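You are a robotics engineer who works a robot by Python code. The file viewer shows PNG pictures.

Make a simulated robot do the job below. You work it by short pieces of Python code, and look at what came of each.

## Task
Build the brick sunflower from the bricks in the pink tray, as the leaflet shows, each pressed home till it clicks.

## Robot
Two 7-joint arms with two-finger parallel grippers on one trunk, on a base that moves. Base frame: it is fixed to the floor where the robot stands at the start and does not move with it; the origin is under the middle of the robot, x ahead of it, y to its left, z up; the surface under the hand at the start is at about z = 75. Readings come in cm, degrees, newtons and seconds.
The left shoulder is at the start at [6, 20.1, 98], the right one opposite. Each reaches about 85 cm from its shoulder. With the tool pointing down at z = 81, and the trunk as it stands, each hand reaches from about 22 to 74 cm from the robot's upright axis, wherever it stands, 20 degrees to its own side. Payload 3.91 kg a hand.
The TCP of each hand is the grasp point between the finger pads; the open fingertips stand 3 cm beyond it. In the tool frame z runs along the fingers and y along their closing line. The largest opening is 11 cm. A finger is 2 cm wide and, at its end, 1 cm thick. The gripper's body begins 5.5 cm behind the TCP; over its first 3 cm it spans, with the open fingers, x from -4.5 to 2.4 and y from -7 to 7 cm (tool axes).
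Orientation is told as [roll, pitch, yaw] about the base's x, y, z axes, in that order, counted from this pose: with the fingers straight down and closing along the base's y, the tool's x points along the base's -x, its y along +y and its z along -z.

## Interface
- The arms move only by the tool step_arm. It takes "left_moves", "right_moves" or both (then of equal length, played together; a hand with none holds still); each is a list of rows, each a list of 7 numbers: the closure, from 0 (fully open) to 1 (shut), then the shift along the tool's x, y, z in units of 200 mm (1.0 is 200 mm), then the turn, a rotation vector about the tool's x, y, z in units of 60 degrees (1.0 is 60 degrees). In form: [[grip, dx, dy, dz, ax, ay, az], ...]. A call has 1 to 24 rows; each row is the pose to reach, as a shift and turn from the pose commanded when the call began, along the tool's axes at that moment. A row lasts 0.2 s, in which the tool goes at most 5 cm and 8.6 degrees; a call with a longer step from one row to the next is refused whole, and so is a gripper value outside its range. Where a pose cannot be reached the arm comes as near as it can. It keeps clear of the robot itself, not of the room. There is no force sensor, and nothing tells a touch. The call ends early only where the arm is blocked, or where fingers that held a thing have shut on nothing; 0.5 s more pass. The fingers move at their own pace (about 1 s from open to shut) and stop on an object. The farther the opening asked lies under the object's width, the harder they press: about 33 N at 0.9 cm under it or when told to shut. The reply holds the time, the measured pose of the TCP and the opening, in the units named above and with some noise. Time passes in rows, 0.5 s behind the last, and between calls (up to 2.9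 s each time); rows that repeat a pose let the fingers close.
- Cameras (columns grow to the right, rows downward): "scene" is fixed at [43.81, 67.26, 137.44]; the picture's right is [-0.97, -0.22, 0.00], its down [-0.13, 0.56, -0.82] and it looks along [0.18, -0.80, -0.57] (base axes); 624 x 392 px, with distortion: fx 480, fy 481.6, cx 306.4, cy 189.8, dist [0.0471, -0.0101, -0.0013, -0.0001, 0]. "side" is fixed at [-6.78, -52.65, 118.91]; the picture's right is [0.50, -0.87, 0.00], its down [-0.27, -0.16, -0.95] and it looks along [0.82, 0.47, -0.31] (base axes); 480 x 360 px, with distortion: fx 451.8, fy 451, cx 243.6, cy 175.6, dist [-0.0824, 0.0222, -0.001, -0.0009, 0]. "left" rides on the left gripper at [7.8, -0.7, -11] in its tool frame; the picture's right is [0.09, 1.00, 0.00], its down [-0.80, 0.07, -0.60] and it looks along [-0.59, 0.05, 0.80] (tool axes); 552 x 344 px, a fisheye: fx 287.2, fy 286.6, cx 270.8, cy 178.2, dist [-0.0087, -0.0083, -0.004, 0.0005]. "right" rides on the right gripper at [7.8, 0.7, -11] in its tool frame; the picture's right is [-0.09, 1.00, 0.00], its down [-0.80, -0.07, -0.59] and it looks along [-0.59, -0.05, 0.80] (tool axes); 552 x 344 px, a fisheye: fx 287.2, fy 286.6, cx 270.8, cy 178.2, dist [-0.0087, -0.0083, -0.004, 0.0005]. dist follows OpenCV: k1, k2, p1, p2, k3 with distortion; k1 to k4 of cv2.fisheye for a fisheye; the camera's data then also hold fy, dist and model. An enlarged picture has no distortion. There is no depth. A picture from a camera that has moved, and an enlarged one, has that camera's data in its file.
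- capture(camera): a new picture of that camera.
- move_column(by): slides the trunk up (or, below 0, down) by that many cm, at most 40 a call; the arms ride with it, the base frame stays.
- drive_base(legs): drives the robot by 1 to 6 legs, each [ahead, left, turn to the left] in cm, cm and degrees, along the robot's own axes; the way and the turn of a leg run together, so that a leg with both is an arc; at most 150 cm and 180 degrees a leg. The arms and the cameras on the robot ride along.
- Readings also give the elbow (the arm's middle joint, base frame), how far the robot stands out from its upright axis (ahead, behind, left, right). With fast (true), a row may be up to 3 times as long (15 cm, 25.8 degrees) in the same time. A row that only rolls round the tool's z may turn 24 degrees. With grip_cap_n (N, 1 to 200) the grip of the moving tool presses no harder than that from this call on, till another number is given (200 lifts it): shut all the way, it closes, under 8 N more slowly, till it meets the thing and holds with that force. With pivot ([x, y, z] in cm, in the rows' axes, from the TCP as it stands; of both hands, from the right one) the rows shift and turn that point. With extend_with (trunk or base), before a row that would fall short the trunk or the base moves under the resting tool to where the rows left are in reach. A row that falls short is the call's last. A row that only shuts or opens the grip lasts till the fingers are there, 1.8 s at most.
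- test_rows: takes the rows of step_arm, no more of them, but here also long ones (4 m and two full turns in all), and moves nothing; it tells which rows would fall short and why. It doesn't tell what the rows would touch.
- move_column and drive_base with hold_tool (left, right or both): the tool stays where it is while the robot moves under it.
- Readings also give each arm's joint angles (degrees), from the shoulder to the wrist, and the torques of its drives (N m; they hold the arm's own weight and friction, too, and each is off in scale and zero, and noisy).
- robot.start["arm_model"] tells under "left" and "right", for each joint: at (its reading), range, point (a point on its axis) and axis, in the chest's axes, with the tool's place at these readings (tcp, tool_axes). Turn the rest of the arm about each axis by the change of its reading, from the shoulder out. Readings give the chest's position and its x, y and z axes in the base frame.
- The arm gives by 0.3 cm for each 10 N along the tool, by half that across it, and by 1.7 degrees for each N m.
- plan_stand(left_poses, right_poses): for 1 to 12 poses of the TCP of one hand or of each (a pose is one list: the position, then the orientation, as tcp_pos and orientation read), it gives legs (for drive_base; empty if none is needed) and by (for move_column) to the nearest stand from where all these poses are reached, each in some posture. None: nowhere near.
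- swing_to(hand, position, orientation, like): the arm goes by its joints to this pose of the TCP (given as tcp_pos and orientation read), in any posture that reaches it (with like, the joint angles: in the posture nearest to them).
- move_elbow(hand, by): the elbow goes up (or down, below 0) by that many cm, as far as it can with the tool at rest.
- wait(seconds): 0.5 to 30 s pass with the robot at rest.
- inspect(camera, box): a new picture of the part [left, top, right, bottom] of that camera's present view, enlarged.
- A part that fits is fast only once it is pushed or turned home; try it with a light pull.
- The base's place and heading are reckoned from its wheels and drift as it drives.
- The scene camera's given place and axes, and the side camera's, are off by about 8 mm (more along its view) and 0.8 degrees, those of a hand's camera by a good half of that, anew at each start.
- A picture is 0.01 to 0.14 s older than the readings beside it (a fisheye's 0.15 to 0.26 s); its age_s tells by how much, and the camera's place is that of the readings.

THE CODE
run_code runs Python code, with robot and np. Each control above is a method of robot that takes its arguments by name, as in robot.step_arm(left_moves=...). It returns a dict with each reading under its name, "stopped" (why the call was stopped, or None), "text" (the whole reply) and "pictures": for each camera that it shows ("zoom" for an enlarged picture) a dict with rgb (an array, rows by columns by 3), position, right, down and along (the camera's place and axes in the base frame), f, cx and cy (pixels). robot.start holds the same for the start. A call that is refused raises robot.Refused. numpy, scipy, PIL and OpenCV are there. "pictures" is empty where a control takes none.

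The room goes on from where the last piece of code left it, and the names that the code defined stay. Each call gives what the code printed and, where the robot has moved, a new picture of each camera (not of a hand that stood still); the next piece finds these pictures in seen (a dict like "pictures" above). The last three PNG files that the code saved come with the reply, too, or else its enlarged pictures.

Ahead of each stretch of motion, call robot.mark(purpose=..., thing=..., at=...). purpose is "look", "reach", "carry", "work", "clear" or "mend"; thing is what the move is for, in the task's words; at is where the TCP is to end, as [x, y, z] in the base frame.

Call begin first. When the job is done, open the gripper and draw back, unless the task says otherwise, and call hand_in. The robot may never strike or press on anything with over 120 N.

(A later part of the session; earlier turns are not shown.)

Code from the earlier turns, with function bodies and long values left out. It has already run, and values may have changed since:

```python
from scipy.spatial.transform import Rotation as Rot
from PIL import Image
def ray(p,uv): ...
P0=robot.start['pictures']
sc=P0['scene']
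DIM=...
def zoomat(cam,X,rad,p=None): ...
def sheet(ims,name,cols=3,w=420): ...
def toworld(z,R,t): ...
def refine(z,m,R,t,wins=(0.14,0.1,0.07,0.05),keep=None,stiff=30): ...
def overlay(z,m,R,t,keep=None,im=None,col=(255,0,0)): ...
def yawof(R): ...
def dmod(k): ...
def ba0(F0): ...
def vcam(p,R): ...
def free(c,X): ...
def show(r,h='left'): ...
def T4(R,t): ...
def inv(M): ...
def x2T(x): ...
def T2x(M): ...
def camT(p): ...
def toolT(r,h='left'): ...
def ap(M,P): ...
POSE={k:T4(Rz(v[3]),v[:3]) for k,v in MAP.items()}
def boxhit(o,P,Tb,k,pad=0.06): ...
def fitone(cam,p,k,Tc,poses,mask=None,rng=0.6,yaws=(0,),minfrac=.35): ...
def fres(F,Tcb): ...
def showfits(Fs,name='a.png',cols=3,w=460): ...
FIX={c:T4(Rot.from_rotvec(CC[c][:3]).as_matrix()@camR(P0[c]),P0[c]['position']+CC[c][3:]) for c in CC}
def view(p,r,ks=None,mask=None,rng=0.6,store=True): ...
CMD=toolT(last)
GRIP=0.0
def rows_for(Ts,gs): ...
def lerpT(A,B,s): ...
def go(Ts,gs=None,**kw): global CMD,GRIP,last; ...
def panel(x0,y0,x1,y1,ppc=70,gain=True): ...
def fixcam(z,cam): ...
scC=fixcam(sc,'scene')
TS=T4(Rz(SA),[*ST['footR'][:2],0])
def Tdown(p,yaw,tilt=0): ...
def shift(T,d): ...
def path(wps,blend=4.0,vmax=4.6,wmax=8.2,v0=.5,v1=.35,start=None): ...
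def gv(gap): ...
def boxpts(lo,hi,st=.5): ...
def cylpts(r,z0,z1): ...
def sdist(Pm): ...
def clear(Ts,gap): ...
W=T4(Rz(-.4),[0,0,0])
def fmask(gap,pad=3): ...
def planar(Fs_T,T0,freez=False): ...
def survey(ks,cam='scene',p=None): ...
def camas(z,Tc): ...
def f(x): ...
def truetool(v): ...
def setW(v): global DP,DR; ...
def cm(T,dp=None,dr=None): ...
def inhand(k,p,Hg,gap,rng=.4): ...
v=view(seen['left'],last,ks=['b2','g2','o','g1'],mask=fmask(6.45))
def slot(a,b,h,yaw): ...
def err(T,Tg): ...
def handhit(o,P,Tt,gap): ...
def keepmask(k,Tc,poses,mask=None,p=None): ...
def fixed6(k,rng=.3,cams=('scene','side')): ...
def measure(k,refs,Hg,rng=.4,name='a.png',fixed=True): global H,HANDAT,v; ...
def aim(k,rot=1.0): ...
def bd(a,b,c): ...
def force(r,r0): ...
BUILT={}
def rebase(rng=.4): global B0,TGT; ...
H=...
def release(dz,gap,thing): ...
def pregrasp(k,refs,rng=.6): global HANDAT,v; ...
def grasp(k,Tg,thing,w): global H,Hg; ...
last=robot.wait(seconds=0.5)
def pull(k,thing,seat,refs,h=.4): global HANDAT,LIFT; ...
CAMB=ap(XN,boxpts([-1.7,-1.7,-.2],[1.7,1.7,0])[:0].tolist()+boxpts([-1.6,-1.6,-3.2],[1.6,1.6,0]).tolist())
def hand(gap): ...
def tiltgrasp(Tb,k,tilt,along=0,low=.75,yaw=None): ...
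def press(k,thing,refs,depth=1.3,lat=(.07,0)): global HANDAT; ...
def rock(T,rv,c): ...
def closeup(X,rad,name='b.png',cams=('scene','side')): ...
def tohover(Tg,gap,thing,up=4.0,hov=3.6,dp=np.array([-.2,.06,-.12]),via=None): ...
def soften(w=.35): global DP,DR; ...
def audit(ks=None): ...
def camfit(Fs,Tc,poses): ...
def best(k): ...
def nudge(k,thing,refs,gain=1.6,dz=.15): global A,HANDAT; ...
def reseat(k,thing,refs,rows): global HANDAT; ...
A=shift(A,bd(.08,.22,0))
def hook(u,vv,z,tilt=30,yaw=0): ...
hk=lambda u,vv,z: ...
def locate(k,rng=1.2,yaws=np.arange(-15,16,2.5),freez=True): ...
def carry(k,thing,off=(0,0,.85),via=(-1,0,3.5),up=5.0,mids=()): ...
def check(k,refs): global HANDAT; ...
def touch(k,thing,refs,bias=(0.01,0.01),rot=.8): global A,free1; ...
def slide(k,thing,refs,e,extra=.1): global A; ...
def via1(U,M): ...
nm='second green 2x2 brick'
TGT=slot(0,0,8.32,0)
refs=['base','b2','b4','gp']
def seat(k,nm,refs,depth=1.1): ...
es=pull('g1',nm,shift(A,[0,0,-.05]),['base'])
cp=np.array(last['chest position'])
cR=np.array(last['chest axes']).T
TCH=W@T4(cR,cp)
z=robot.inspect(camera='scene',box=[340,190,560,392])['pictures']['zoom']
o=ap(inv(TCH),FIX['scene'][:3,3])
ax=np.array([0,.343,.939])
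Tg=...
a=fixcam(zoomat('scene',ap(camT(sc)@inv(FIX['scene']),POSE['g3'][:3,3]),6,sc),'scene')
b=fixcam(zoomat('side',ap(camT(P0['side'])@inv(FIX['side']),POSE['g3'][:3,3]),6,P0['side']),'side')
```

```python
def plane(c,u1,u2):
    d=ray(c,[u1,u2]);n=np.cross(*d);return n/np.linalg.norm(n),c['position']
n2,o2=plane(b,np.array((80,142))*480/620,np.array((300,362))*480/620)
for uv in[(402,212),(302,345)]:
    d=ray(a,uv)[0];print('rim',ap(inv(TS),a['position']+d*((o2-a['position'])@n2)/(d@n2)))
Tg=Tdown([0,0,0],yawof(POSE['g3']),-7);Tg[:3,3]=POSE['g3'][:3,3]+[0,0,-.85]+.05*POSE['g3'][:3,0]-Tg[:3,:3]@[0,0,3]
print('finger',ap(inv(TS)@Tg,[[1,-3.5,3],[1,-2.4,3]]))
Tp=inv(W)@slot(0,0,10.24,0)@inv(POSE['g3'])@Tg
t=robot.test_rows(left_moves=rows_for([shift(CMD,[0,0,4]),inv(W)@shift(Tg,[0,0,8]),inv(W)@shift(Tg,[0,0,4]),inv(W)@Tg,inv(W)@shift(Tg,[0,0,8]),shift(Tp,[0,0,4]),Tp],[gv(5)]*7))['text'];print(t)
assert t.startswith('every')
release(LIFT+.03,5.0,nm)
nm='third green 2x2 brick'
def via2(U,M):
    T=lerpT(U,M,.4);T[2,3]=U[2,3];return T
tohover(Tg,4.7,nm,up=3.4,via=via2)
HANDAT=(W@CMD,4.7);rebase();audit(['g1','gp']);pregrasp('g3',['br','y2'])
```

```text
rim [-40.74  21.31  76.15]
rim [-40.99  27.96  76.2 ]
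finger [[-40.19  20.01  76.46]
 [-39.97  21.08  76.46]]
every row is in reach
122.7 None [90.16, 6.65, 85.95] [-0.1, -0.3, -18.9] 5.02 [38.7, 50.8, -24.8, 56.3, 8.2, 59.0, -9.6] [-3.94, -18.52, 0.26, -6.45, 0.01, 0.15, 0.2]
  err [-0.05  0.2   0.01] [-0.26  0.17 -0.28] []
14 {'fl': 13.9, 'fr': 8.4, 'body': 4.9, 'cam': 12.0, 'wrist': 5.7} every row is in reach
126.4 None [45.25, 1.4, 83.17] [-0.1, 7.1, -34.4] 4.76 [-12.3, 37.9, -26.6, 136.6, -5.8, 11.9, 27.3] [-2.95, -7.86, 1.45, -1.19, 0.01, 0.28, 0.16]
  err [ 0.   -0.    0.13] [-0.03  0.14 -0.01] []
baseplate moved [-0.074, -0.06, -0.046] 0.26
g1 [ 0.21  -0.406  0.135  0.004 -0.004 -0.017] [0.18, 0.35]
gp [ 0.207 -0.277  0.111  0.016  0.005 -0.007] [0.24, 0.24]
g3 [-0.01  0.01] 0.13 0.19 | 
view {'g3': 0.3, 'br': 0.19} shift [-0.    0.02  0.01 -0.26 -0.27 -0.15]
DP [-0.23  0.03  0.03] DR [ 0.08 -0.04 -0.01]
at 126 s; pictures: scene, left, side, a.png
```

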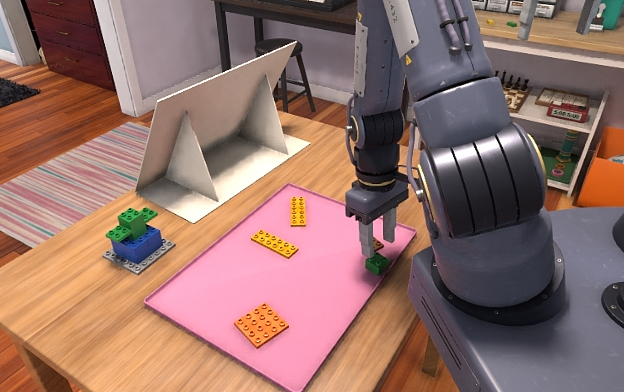

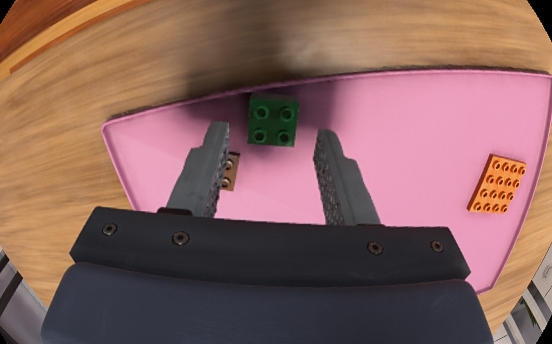

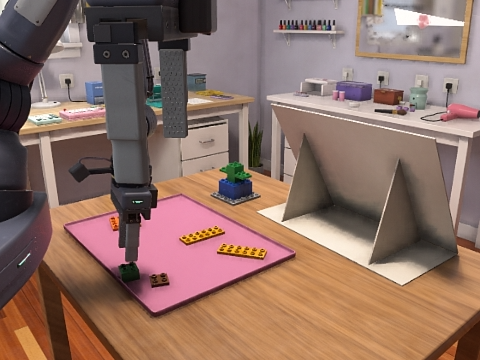

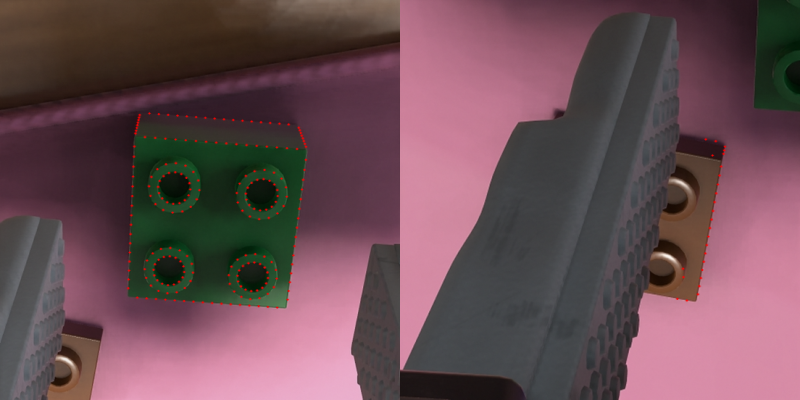

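```python
soften(.6);grasp('g3',Tg,nm,3.1)
TGT=slot(0,0,10.24,0);DPB=np.array([-.14,.2,-.16])
carry('g3',nm,up=(2,0,8.5),via=(-1,0,3.5))
refs=['base','b2','b4','gp'];measure('g3',refs,H)
ok=seat('g3',nm,refs)
```

```text
128.5 None [45.33, 1.41, 79.59] [-0.1, 7.3, -34.3] 3.06 [-7.0, 46.0, -23.5, 134.7, -5.3, 5.1, 26.4] [-3.46, -9.83, 1.04, -0.54, 0.02, 0.13, 0.22]
  err [ 0.06 -0.02  0.23] [0.13 0.32 0.13] []
in hand [ 0.2  -0.02  2.19] change [ 0.04 -0.02  0.03] [ 0.61 -0.09  0.13] 0.5
tool yaw [  0.7    6.88 -18.79]
17 {'fl': 12.1, 'fr': 8.0, 'body': 4.2, 'cam': 10.7, 'wrist': 6.1} every row is in reach
load clearance 1.72
132.8 None [90.66, 6.44, 89.04] [0.7, 7.0, -18.9] 3.06 [39.3, 54.3, -25.8, 43.2, 7.4, 75.9, -8.0] [-4.57, -19.3, -0.04, -6.47, -0.05, 0.3, 0.18]
  err [-0.    0.22  0.11] [ 0.04  0.11 -0.11] []
in hand [ 0.2  -0.02  2.2 ] change [-0.    0.    0.01] [-0.41  0.18 -0.16] 0.35
view {'base': 0.39, 'b2': 0.28, 'b4': 0.62, 'gp': 0.21} shift [ 0.02 -0.13  0.07  0.14 -0.33  0.13]
DP [-0.07  0.15 -0.21] DR [-0.09  0.12 -0.24]
hand cam: [ 0.375  0.051 -0.185  0.089 -0.026  0.791]
fixed   : [ 0.994  0.173  0.211  0.081 -0.055  0.826]
readings: [ 0.476  0.066 -0.056  0.224 -0.023  1.087]
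[ 0.61  0.1  -0.03  0.08 -0.04  0.82]
134.0 None [90.52, 6.33, 88.45] [0.4, 6.8, -19.0] 3.06 [39.7, 54.4, -25.5, 43.8, 7.7, 74.9, -8.3] [-3.74, -17.56, 0.09, -6.08, -0.05, 0.14, 0.23]
  err [-0.09  0.02  0.19] [ 0.18 -0.06 -0.2 ] []
force [-0.41 -0.2   2.9 ]
baseplate moved [0.013, -0.03, -0.084] 0.28
in hand [ 0.19 -0.02  2.21] change [-0.  0.  0.] [ 0.02 -0.01 -0.03] 0.17
view {'base': 0.37, 'b2': 0.31, 'b4': 0.61, 'gp': 0.17} shift [-0.01 -0.19  0.04  0.06 -0.16  0.15]
DP [-0.13  0.08  0.03] DR [-0.04 -0.03 -0.31]
hand cam: [-0.031 -0.159 -0.109 -0.025 -0.016  0.357]
fixed   : [ 0.552 -0.106  0.23  -0.004 -0.014  0.311]
readings: [ 0.15  -0.13   0.012  0.034 -0.042  0.539]
134.9 None [90.57, 6.39, 88.03] [0.1, 6.7, -19.0] 3.06 [40.1, 55.1, -25.3, 43.3, 7.9, 74.7, -8.4] [-1.58, -8.84, 0.25, -1.96, -0.23, -0.53, 0.24]
  err [0.03 0.06 1.02] [-0.13 -0.06 -0.16] []
force [-1.17 -1.22 19.41]
baseplate moved [-0.005, 0.006, 0.033] 0.28
in hand [ 0.19 -0.02  2.2 ] change [ 0. -0. -0.] [-0.    0.06  0.04] 0.33
view {'base': 0.41, 'b2': 0.35, 'b4': 0.62, 'gp': 0.16} shift [-0.01 -0.18  0.11 -0.01 -0.17  0.07]
DP [-0.06  0.08  0.93] DR [-0.26 -0.09 -0.29]
hand cam: [-0.214 -0.229 -0.16  -0.027 -0.007  0.004]
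fixed   : [ 0.318 -0.171  0.154 -0.008 -0.015 -0.023]
readings: [-0.113 -0.185 -0.006  0.073  0.029  0.122]
pressed
at 135 s; pictures: scene, left, side, a.png, b.png
```

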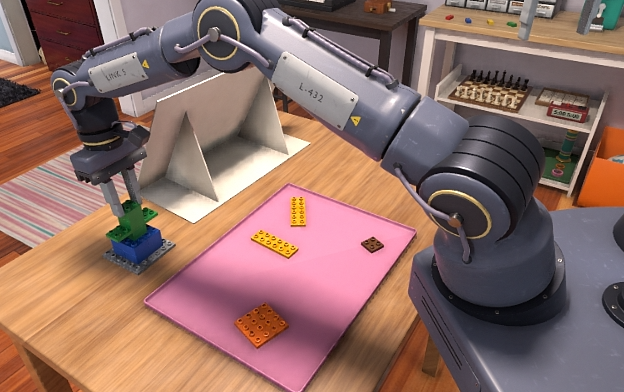

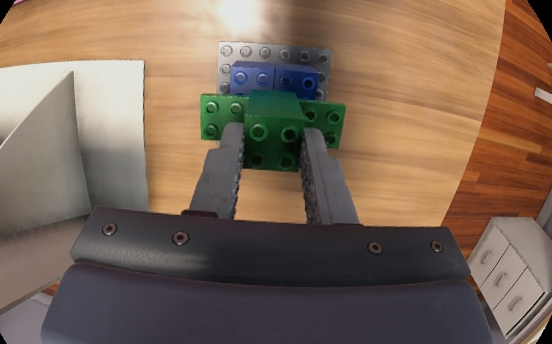

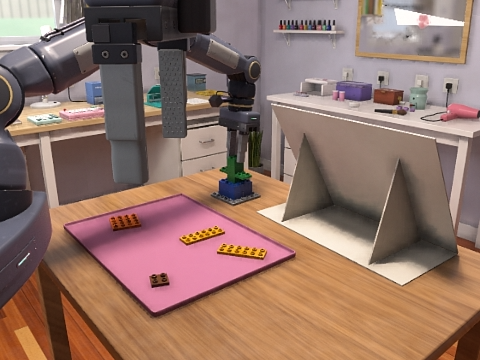

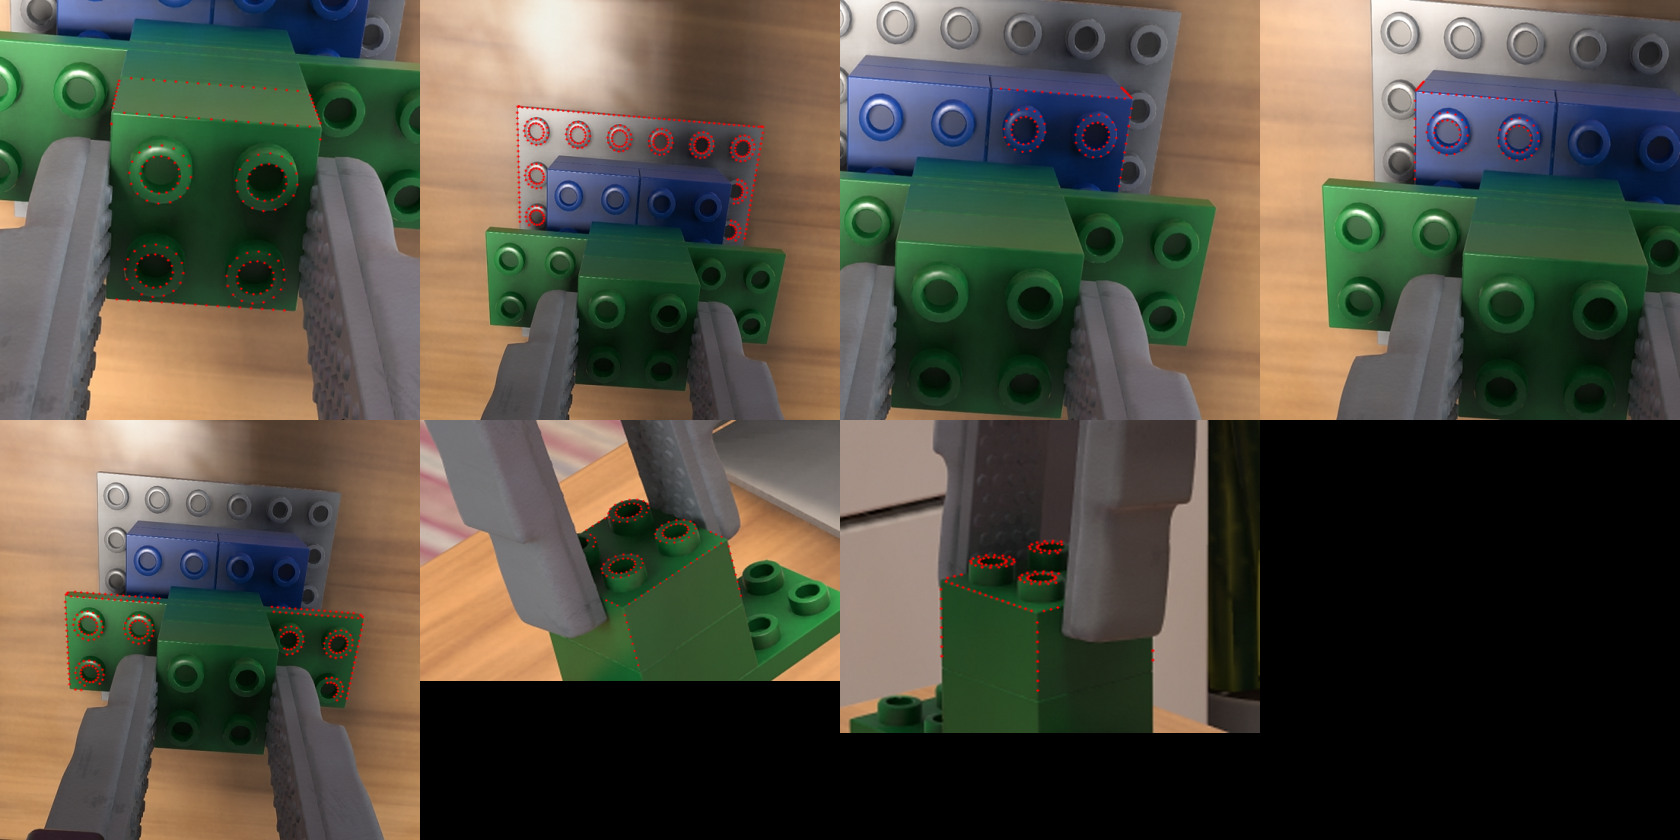

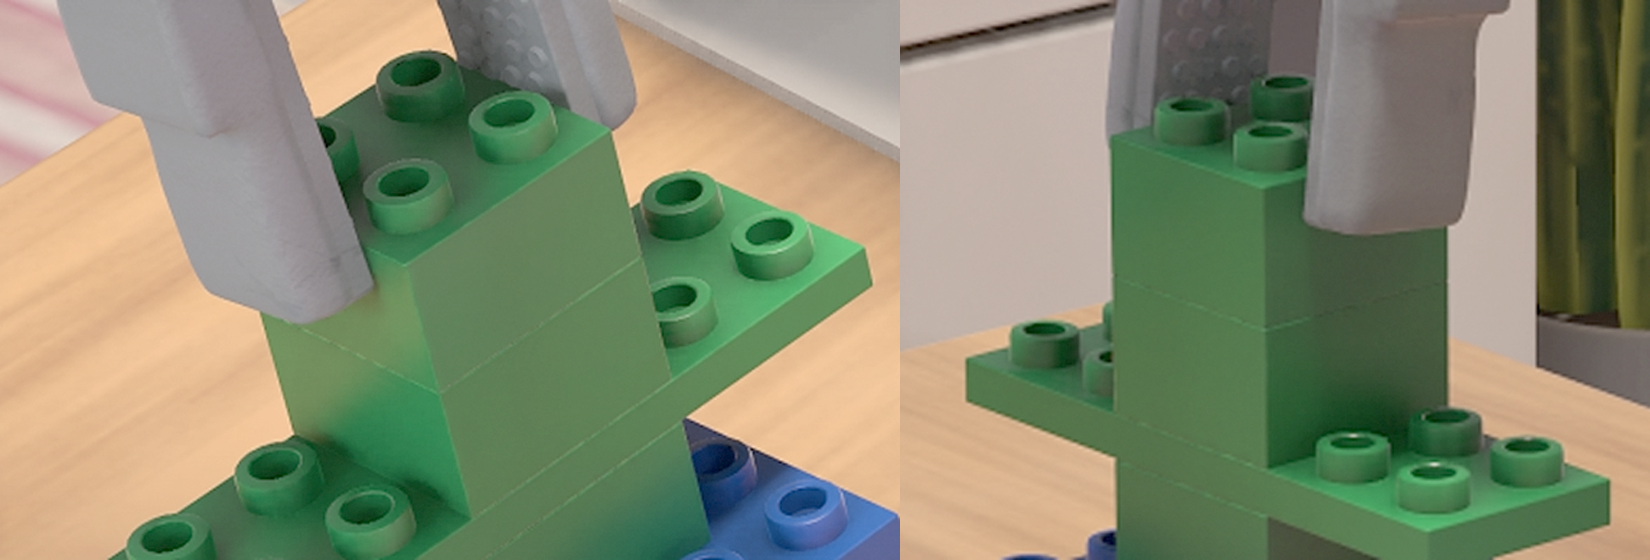

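```python
es=pull('g3',nm,A,['base'])
assert es['base'][5]>.15
Tg=Tdown(POSE['o'][:3,3]+[0,0,3-.47],yawof(POSE['o']))
t=robot.test_rows(left_moves=rows_for([shift(CMD,[0,0,4]),inv(W)@shift(Tg,[0,0,8]),inv(W)@shift(Tg,[0,0,-.2])],[gv(8)]*3))['text'];print(t);assert t.startswith('every')
release(LIFT+.03,5.2,nm)
nm='orange 4x4 plate'
tohover(Tg,8.2,nm,up=3.4,hov=2.4,via=via2)
HANDAT=(W@CMD,8.2);rebase();audit(['g3','gp']);pregrasp('o',['y1','base'])
```

```text
136.1 None [90.57, 6.51, 88.54] [0.3, 6.9, -19.1] 3.06 [39.7, 54.1, -25.4, 44.0, 7.6, 75.0, -8.4] [-4.7, -19.36, 0.09, -7.05, -0.02, 0.29, 0.25]
  err [-0.04  0.2   0.03] [ 0.12  0.07 -0.29] []
g3 [ 0.557  0.006  0.22  -0.045  0.119  0.437]
base [ 0.205  0.021  0.081 -0.056  0.165  0.448]
every row is in reach
137.6 None [90.62, 6.42, 88.19] [0.3, 7.0, -19.1] 5.23 [39.9, 54.8, -25.3, 43.6, 7.6, 74.9, -8.3] [-4.42, -18.94, 0.18, -6.73, 0.0, 0.26, 0.22]
  err [0.01 0.11 0.15] [ 0.15  0.16 -0.29] []
12 {'fl': 16.1, 'fr': 6.4, 'body': 5.9, 'cam': 11.0, 'wrist': 6.9} every row is in reach
140.4 None [61.74, 19.2, 80.89] [-0.1, 0.0, -36.3] 8.22 [46.3, 27.3, -20.4, 128.6, 2.9, 7.6, -37.6] [-1.57, -10.7, 0.87, -1.05, 0.02, -0.01, 0.18]
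  err [-0.05  0.11 -0.08] [-0.08  0.06  0.  ] []
baseplate moved [-0.003, 0.086, -0.021] 0.27
g3 [ 0.229 -0.421  0.212  0.006 -0.009 -0.016] [0.24, 0.35]
gp [ 0.214 -0.264  0.129  0.022  0.004 -0.008] [0.23, 0.24]
o [0. 0.] -0.01 0.14 | 
view {'o': 0.14} shift [-0.01  0.07 -0.06 -0.08 -0.19 -0.08]
DP [-0.13  0.01 -0.09] DR [-0.09  0.04  0.09]
at 140 s; pictures: scene, left, side, a.png
```

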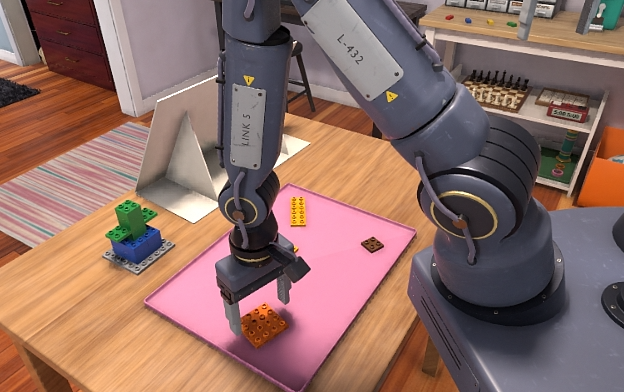

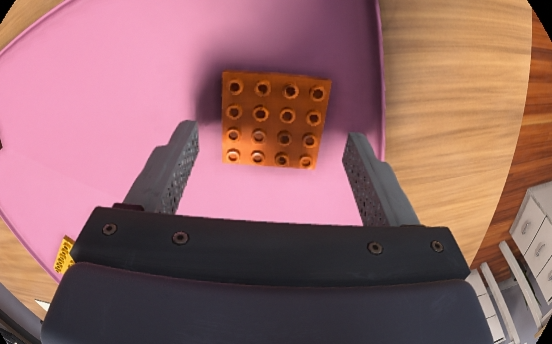

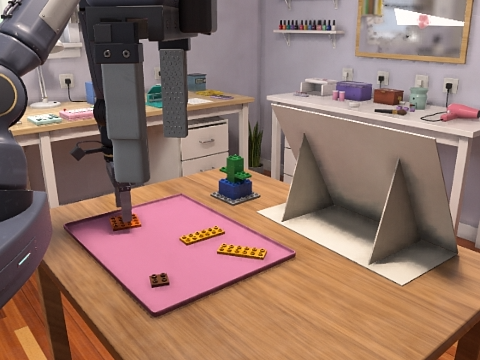

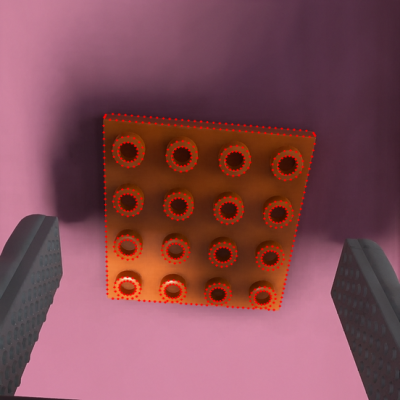

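```python
soften(.7);grasp('o',Tg,nm,6.3)
assert H[2,3]<2.72
TGT=slot(0,0,10.88,0);DPB=np.array([-.13,.17,-.16])
carry('o',nm,up=(2,0,9.5),via=(-1,0,3.5))
refs=['base','b2','b4','gp'];measure('o',refs,H)
ok=seat('o',nm,refs)
```

```text
142.6 None [61.78, 19.24, 78.64] [-0.1, 0.1, -36.3] 6.29 [49.9, 32.0, -17.3, 127.3, 3.3, 3.9, -38.1] [-1.47, -11.26, 1.3, -1.16, -0.01, 0.2, 0.11]
  err [0.04 0.12 0.09] [-0.08  0.2   0.1 ] []
in hand [-0.11 -0.02  2.52] change [-0.11 -0.02 -0.01] [ 0.06 -0.14  0.18] 0.25
tool yaw [  0.13  -0.07 -18.82]
15 {'fl': 15.2, 'fr': 7.4, 'body': 5.9, 'cam': 12.0, 'wrist': 6.8} every row is in reach
load clearance 2.06
145.8 None [90.1, 6.54, 89.97] [0.2, -0.2, -19.0] 6.29 [36.1, 47.4, -27.7, 56.2, 8.9, 63.4, -9.8] [-3.72, -18.71, 0.06, -6.28, 0.03, 0.01, 0.16]
  err [-0.05  0.04  0.03] [ 0.02 -0.15 -0.18] []
in hand [-0.1  -0.02  2.53] change [ 0. -0.  0.] [-0.14  0.11 -0.08] 0.24
view {'base': 0.27, 'b2': 0.38, 'b4': 0.51, 'gp': 0.16} shift [-0.04 -0.15 -0.03 -0.06 -0.15  0.02]
DP [-0.16  0.15 -0.09] DR [-0.03 -0.13 -0.13]
hand cam: [ 0.229 -0.231 -0.105 -0.013 -0.023  0.915]
fixed   : [ 0.392 -0.186  0.102  0.006 -0.018  0.897]
readings: [ 0.324 -0.208 -0.097  0.107  0.002  1.025]
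[ 0.28 -0.21 -0.06 -0.   -0.02  0.92]
147.3 None [90.18, 6.57, 89.52] [-0.1, 0.3, -18.7] 6.29 [36.8, 48.3, -27.3, 55.4, 9.2, 63.6, -10.0] [-3.12, -15.46, 0.33, -5.53, 0.0, -0.06, 0.18]
  err [0.   0.04 0.34] [0.06 0.19 0.07] []
force [-0.44 -0.04  4.78]
baseplate moved [0.039, 0.004, -0.037] 0.28
in hand [-0.1  -0.01  2.53] change [ 0.  0. -0.] [-0.    0.02  0.01] 0.25
view {'base': 0.28, 'b2': 0.39, 'b4': 0.62} shift [-0.04 -0.14  0.09  0.1  -0.1  -0.02]
DP [-0.15  0.14  0.1 ] DR [-0.05  0.16 -0.15]
hand cam: [-0.113  0.216 -0.05  -0.031 -0.012  0.346]
fixed   : [ 0.114  0.22   0.152 -0.016 -0.011  0.315]
readings: [-0.039  0.274  0.136  0.098 -0.06   0.484]
148.1 None [90.13, 6.6, 89.03] [0.0, 0.0, -18.8] 6.29 [36.9, 48.8, -27.3, 55.2, 9.2, 63.0, -9.9] [-2.29, -6.07, 1.45, -1.04, 0.31, -0.28, 0.19]
  err [0.02 0.05 1.1 ] [ 0.06 -0.13 -0.03] []
force [-1.64  1.29 22.29]
baseplate moved [0.0, -0.001, -0.008] 0.29
in hand [-0.1  -0.01  2.52] change [-0.  0. -0.] [-0.01 -0.12 -0.01] 0.25
view {'base': 0.32, 'b2': 0.43, 'b4': 0.57} shift [-0.02 -0.2   0.07  0.06 -0.09  0.07]
DP [-0.08  0.1   1.  ] DR [-0.03 -0.2  -0.14]
hand cam: [ 0.038 -0.225 -0.024 -0.021 -0.018 -0.002]
fixed   : [ 0.254 -0.196  0.191 -0.007 -0.014 -0.006]
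readings: [ 0.125 -0.163  0.119  0.049 -0.027  0.101]
pressed
at 148 s; pictures: scene, left, side, a.png, b.png
```

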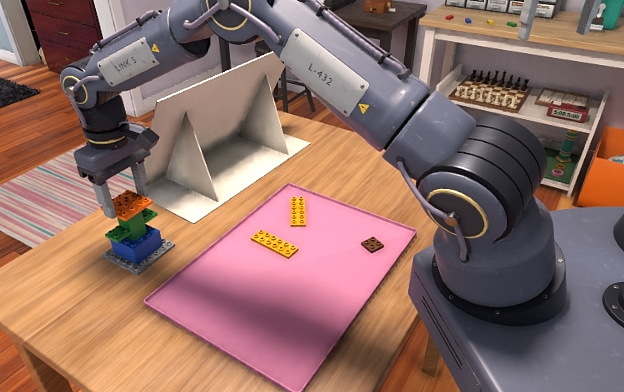

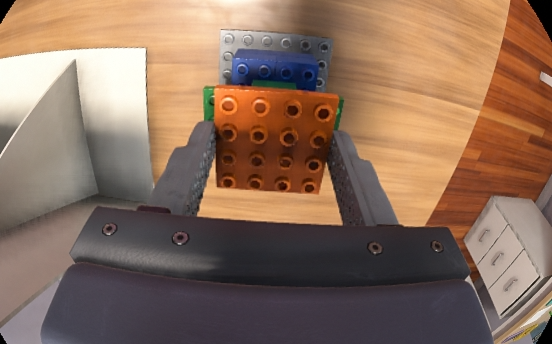

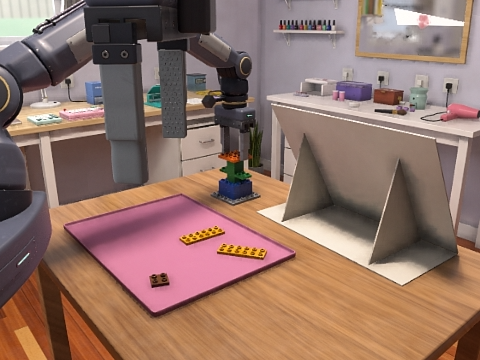

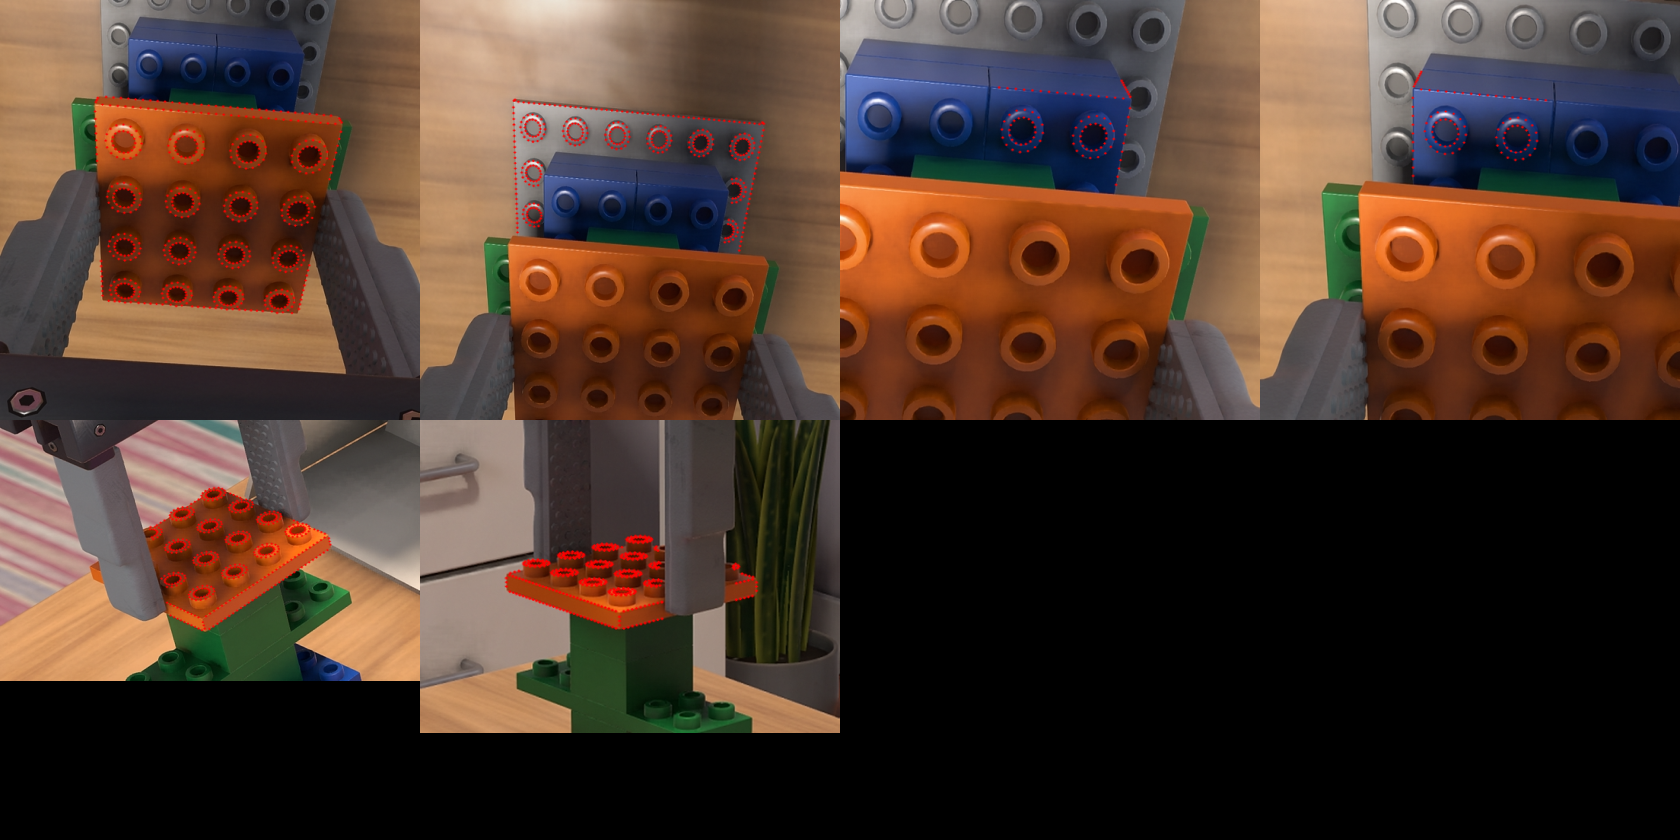

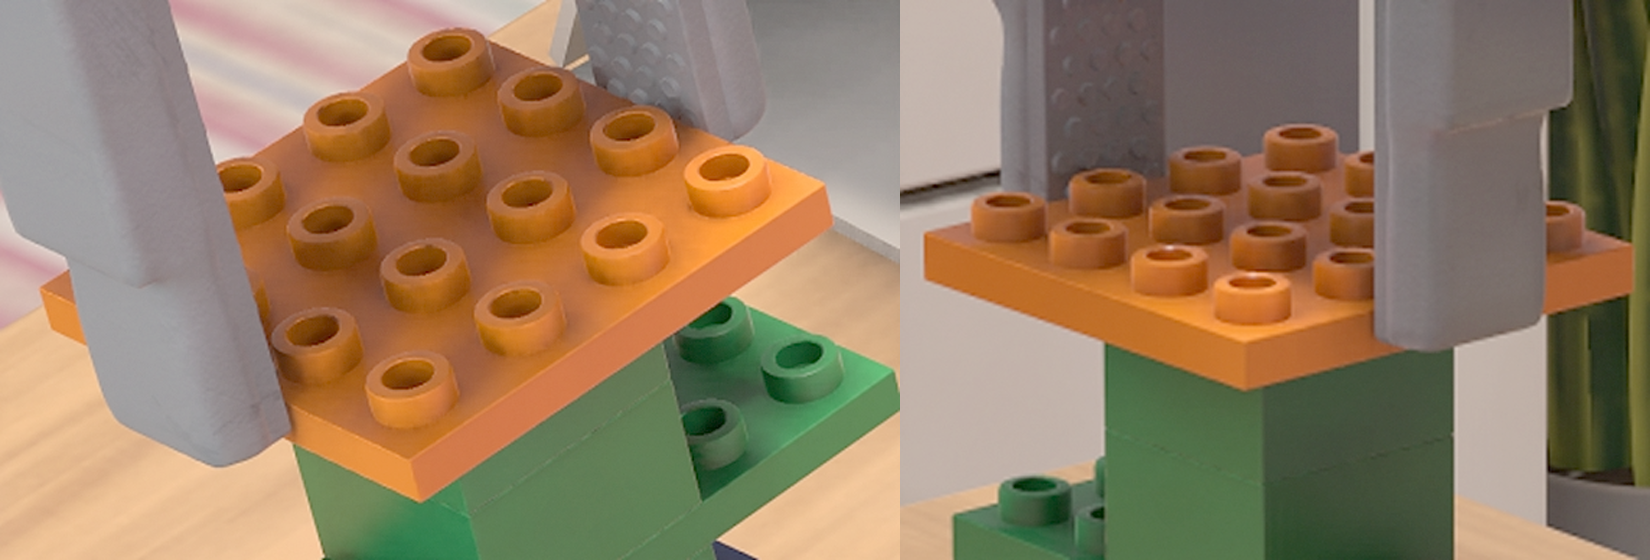

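```python
es=pull('o',nm,A,['base'])
assert es['base'][5]>.15
Tg=Tdown(POSE['y2'][:3,3]+[0,0,3-.48],yawof(POSE['y2'])+90)
def via3(U,M):
    T=lerpT(U,M,.35);T[:3,3]=ap(inv(W)@TS,[-11,41,U[2,3]]);return T
release(LIFT+.03,8.4,nm)
nm='first yellow 2x6 plate'
tohover(Tg,11,nm,up=2.8,hov=2.2,via=via3)
HANDAT=(W@CMD,11);rebase();audit(['o','gp']);pregrasp('y2',['y1','br']);print(ap(inv(POSE['y2'])@truetool(v),[[0,5.5,3],[0,-5.5,3]]))
```

```text
149.0 None [90.2, 6.59, 89.47] [-0.1, 0.3, -19.0] 6.29 [36.7, 48.1, -27.3, 55.4, 9.0, 63.8, -9.9] [-3.85, -18.28, -0.06, -6.95, 0.02, 0.15, 0.22]
  err [0.02 0.06 0.04] [ 0.06  0.19 -0.23] []
o [ 0.173  0.264  0.141 -0.018 -0.031  0.396]
base [-0.004  0.046  0.118 -0.07  -0.026  0.403]
150.1 None [90.09, 6.69, 89.19] [-0.1, 0.4, -19.0] 8.35 [36.9, 48.5, -27.2, 55.4, 9.1, 63.6, -10.0] [-4.16, -18.21, -0.02, -6.66, 0.01, 0.12, 0.21]
  err [-0.09  0.16  0.19] [ 0.09  0.29 -0.23] []
13 {'fl': 17.2, 'fr': 5.2, 'body': 5.4, 'cam': 12.2, 'wrist': 7.6} every row is in reach
153.7 None [63.14, -11.24, 80.87] [0.0, 0.0, 14.4] 10.97 [-5.0, 52.3, -34.9, 97.4, 15.4, 30.5, 49.5] [-4.78, -13.28, 0.29, -4.01, 0.09, -0.04, 0.16]
  err [0.01 0.21 0.11] [ 0.   0.  -0.1] []
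baseplate moved [-0.087, 0.06, 0.046] 0.19
o [ 0.052  0.091  0.055  0.013 -0.009 -0.01 ] [0.24]
gp [ 0.168  0.204 -0.036  0.047 -0.025 -0.039] [0.24]
y2 [-0.02  0.01] -0.03 0.17 | 
view {'y2': 0.19, 'y1': 0.1} shift [-0.01  0.02 -0.07  0.03  0.    0.09]
DP [-0.15  0.13 -0.02] DR [-0.02 -0.06  0.03]
[[-5.56  0.06  1.82]
 [ 5.44  0.07  1.83]]
at 154 s; pictures: scene, left, side, a.png
```

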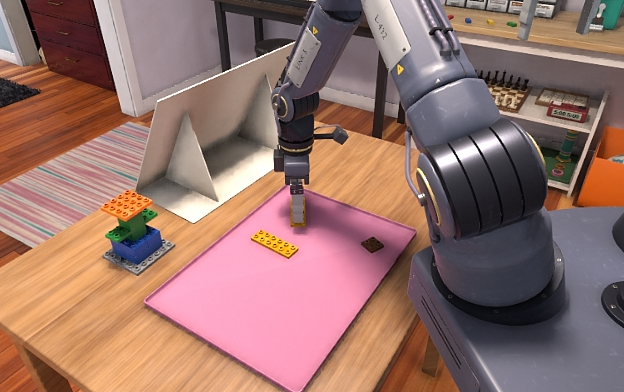

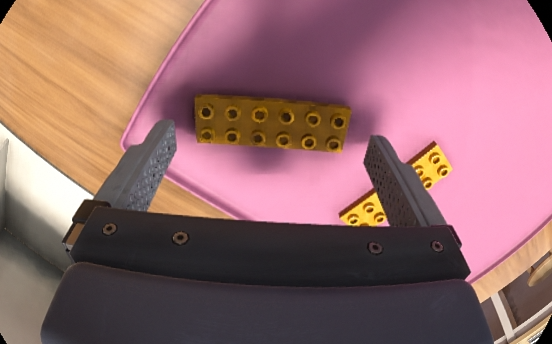

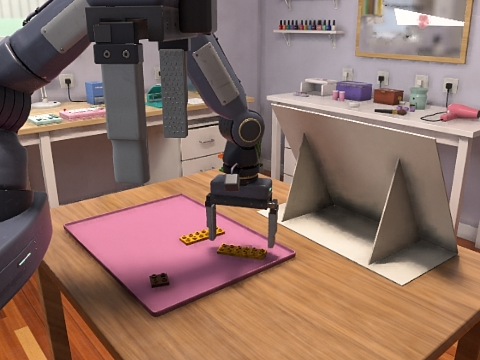

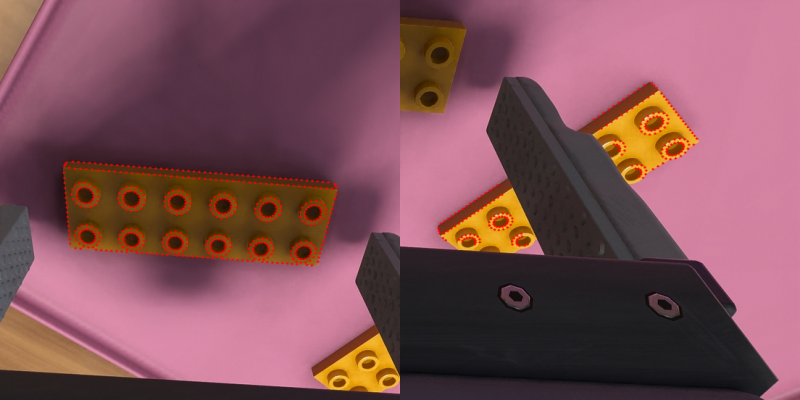

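```python
soften(.65);grasp('y2',Tg,nm,9.5)
assert H[2,3]<2.72
TGT=slot(0,0,11.52,-90);DPB=np.array([-.15,.15,-.12])
carry('y2',nm,up=(0,2,9),via=(-1,0,3.5),mids=[(-11,41,92.5)])
refs=['base','b2','b4','gp','o'];measure('y2',refs,H)
ok=seat('y2',nm,refs,1.5)
```

```text
155.8 None [63.13, -11.39, 78.68] [0.1, 0.0, 14.4] 9.48 [-3.0, 55.2, -33.4, 96.2, 16.2, 28.6, 49.0] [-5.3, -13.86, -0.27, -3.56, 0.04, 0.14, 0.22]
  err [0.03 0.11 0.19] [ 0.08  0.02 -0.04] []
in hand [ 0.1  -0.01  2.59] change [ 0.1  -0.01  0.07] [ 0.16 -0.21  0.14] 0.26
tool yaw [  0.23   0.   -18.86]
16 {'fl': 16.3, 'fr': 5.7, 'body': 5.5, 'cam': 12.0, 'wrist': 7.2} every row is in reach
load clearance 2.07
159.4 None [90.49, 6.72, 90.8] [0.5, 0.1, -19.0] 9.48 [36.1, 47.3, -27.9, 54.8, 8.6, 64.9, -9.7] [-3.67, -17.57, 0.1, -6.53, 0.05, -0.04, 0.17]
  err [0.15 0.21 0.19] [ 0.28  0.   -0.14] []
in hand [ 0.1  -0.01  2.59] change [-0.   -0.    0.01] [-0.01 -0.05  0.02] 0.25
view {'base': 0.31, 'b2': 0.42, 'b4': 0.62, 'o': 0.17} shift [-0.14 -0.22  0.08  0.04 -0.16  0.05]
DP [-0.04  0.19 -0.03] DR [ 0.05 -0.15 -0.08]
hand cam: [ 0.183 -0.378 -0.151  0.104  0.077  0.934]
fixed   : [0.578 0.102 0.035 0.115 0.077 0.948]
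readings: [ 0.326 -0.195 -0.087  0.22   0.133  1.102]
[ 0.34 -0.13 -0.1   0.11  0.08  0.95]
160.8 None [90.38, 6.73, 90.08] [-0.2, 0.1, -19.0] 9.48 [36.7, 47.8, -27.4, 54.9, 9.2, 64.3, -10.1] [-3.88, -14.77, 0.14, -3.85, 0.03, 0.49, 0.22]
  err [0.15 0.24 0.28] [-0.15  0.04 -0.22] []
force [2.39 0.49 5.03]
baseplate moved [0.026, 0.037, 0.044] 0.25
in hand [ 0.1  -0.01  2.59] change [ 0. -0. -0.] [-0.04 -0.07 -0.06] 0.25
view {'base': 0.26, 'b2': 0.39, 'b4': 0.56, 'o': 0.15} shift [-0.13 -0.1  -0.05  0.11 -0.18  0.09]
DP [0.01 0.22 0.15] DR [-0.27 -0.06 -0.19]
hand cam: [-0.385 -0.365 -0.175  0.012 -0.001  0.316]
fixed   : [-0.15  -0.425  0.107  0.03   0.001  0.316]
readings: [-0.297 -0.229 -0.177  0.109 -0.004  0.458]
161.7 None [90.34, 6.73, 89.64] [-0.1, -0.5, -18.9] 9.48 [36.9, 48.4, -27.3, 54.9, 9.2, 63.3, -10.0] [-2.44, -3.02, 1.94, 1.61, 0.39, 0.07, 0.24]
  err [0.21 0.2  1.49] [-0.25 -0.56 -0.12] []
force [ 0.09  2.08 27.35]
baseplate moved [-0.002, 0.001, 0.005] 0.25
in hand [ 0.1  -0.01  2.56] change [-0.    0.   -0.03] [-0.08  0.33 -0.01] 0.25
view {'base': 0.33, 'b2': 0.42, 'b4': 0.48, 'o': 0.16} shift [ 0.06 -0.19 -0.12 -0.06 -0.14 -0.02]
DP [0.08 0.18 1.44] DR [-0.31 -0.51 -0.19]
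hand cam: [-0.195 -0.464 -0.164  0.011 -0.005 -0.016]
fixed   : [ 0.062 -0.21   0.062  0.029 -0.007 -0.029]
readings: [-0.05  -0.502 -0.119  0.137  0.087  0.045]
pressed
at 162 s; pictures: scene, left, side, a.png, b.png
```

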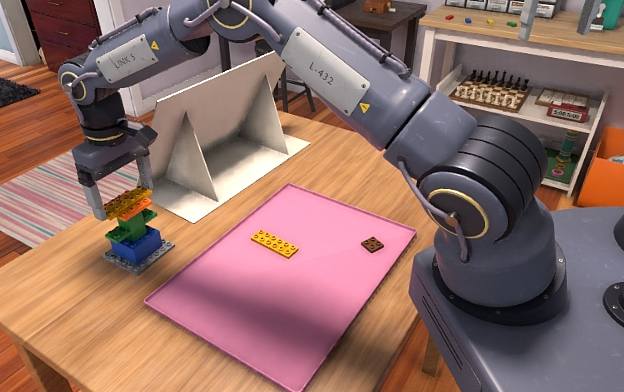

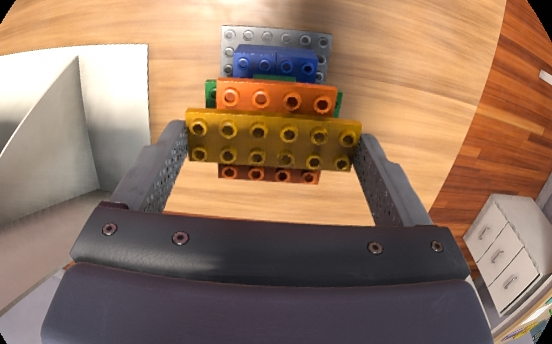

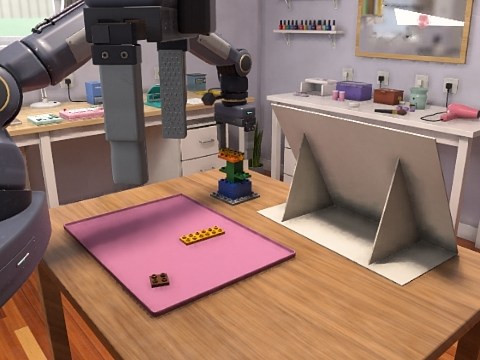

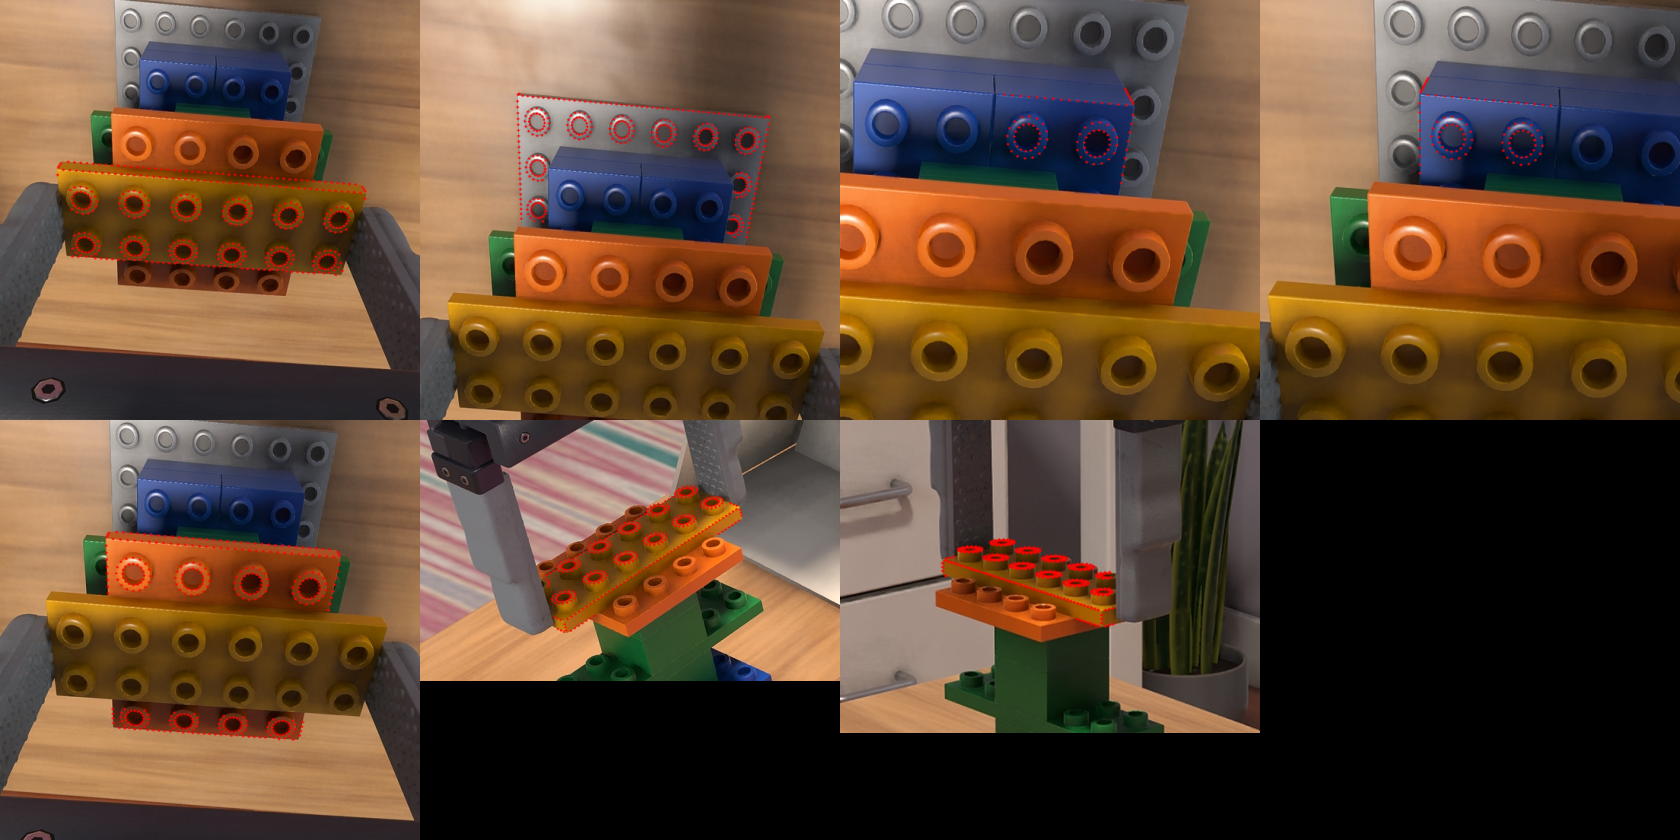

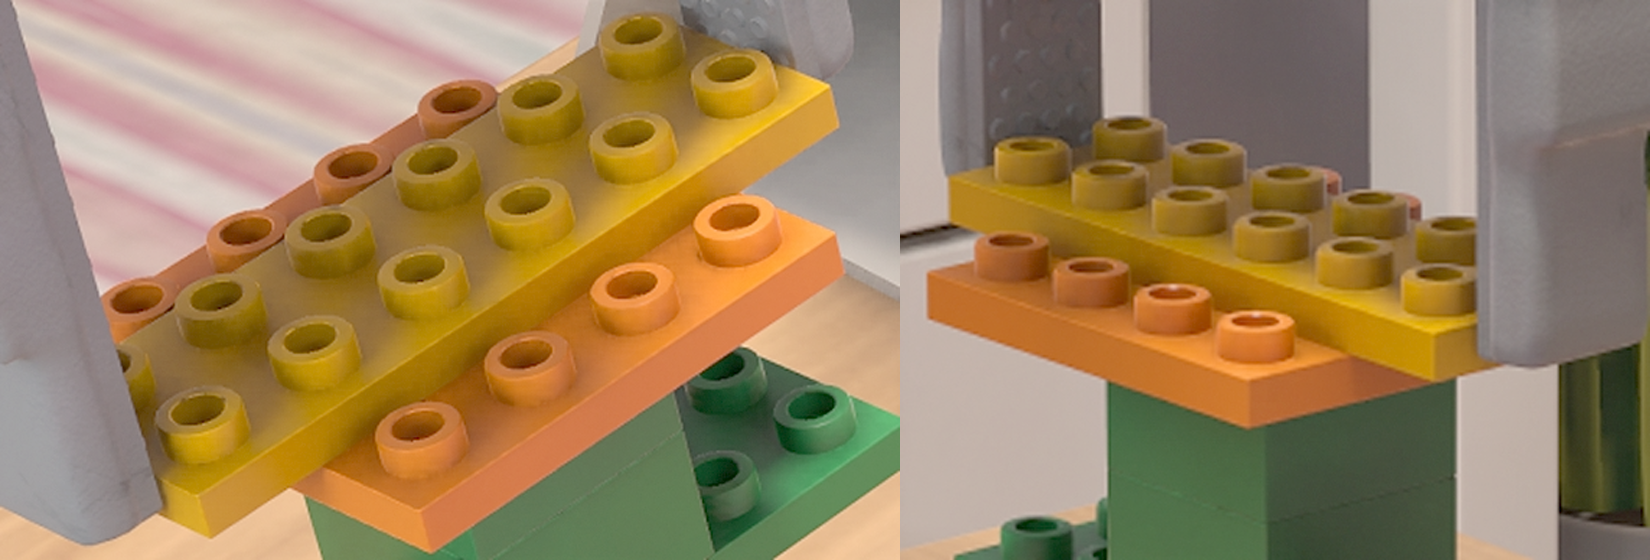

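```python
es=pull('y2',nm,shift(A,[0,0,-.03]),['base'])
assert es['base'][5]>.15
Tg=Tdown(POSE['y1'][:3,3]+[0,0,3-.49],yawof(POSE['y1'])-90)
def via4(U,M):
    T=lerpT(U,M,.42);T[:3,3]=ap(inv(W)@TS,[-13.5,40,U[2,3]]);return T
def towerclear(Ts,gap):
    Hd=hand(gap);P=np.r_[Hd['fl'],Hd['fr'],Hd['body'],Hd['cam']];out=[]
    for T in Ts:
        d=[]
        for j in BUILT:
            q=ap(inv(POSE[j])@W@T,P);d.append(np.linalg.norm(np.maximum(0,np.c_[abs(q[:,0])-DIM[j][0]*.8,abs(q[:,1])-DIM[j][1]*.8,q[:,2]-.45]),axis=1).min())
        out.append(round(float(min(d)),1))
    return out
def tohover(Tg,gap,thing,up=4.0,hov=3.6,dp=np.array([-.17,.06,-.07]),via=None):
    Th=cm(shift(Tg,[0,0,hov]),dp,np.eye(3));U=shift(CMD,[0,0,up]);M=shift(Th,[0,0,max(1.5,.5*(U[2,3]-Th[2,3]))])
    Ts=path([U]+([via(U,M)] if via else [])+[M,shift(Th,[0,0,.25])],blend=[min(2.0,up/2)]+([7] if via else [])+[4],v0=.35,v1=.3)+[Th];gs=[GRIP if i<2 else gv(gap) for i in range(len(Ts))]
    g=max(gap,last['left_finger_gap']);c=clear(Ts,g);tc=towerclear(Ts,g);t=robot.test_rows(left_moves=rows_for(Ts,gs))['text'];print(len(Ts),c,tc,t)
    assert t.startswith('every') and min(c.values())>1.5 and min(tc[1:])>1.3
    robot.mark(purpose='reach',thing=thing,at=cm(Tg,dp,np.eye(3))[:3,3].round(1).tolist());go(Ts,gs)
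release(LIFT+.03,11,nm)
nm='second yellow 2x6 plate'
tohover(Tg,11,nm,up=3.0,hov=2.2,via=via4)
HANDAT=(W@CMD,11);rebase();audit(['y2','o']);pregrasp('y1',['br','base']);print(ap(inv(POSE['y1'])@truetool(v),[[0,5.5,3],[0,-5.5,3]]))
```

```text
163.3 None [90.28, 6.58, 90.03] [-0.1, 0.3, -18.9] 9.47 [36.7, 47.7, -27.3, 55.1, 9.0, 64.4, -10.0] [-4.38, -18.32, -0.23, -6.92, -0.03, 0.16, 0.24]
  err [0.05 0.09 0.01] [ 0.01  0.2  -0.12] []
y2 [-0.166  0.568  0.04  -0.058 -0.098  0.392]
base [-0.113  0.197  0.101 -0.163 -0.12   0.4  ]
164.4 None [90.2, 6.54, 89.67] [-0.3, 0.4, -19.0] 10.97 [36.8, 48.0, -27.2, 55.2, 9.0, 64.1, -10.0] [-4.28, -18.53, 0.08, -6.51, 0.04, 0.14, 0.2]
  err [-0.03  0.05  0.08] [-0.15  0.36 -0.22] []
16 {'fl': 12.9, 'fr': 5.2, 'body': 5.3, 'cam': 12.1, 'wrist': 7.6} [0.9, 2.1, 2.2, 3.1, 4.4, 5.6, 6.6, 7.5, 8.7, 10.0, 11.4, 13.4, 15.2, 15.3, 15.3, 15.3] every row is in reach
168.6 None [65.33, -0.12, 80.79] [-0.2, 0.0, -113.4] 10.97 [21.9, 38.8, -14.4, 109.6, -20.3, 22.9, -62.9] [-3.51, -12.34, 1.85, -3.17, 0.01, -0.05, 0.16]
  err [0.16 0.26 0.09] [0.08 0.18 0.14] []
baseplate moved [-0.092, -0.099, 0.209] 0.29
y2 [-0.135  0.489 -0.118  0.026  0.    -0.009] [0.24, 0.29]
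o [-0.14   0.596 -0.132  0.028 -0.003 -0.018] [0.22, 0.23]
y1 [ 0.   -0.02] 0.04 0.17 | 
view {'y1': 0.15} shift [-0.02  0.   -0.04 -0.2   0.06  0.06]
DP [-0.19 -0.    0.02] DR [-0.01  0.19  0.18]
[[ 5.5  -0.05  1.79]
 [-5.5  -0.09  1.82]]
at 169 s; pictures: scene, left, side, a.png
```

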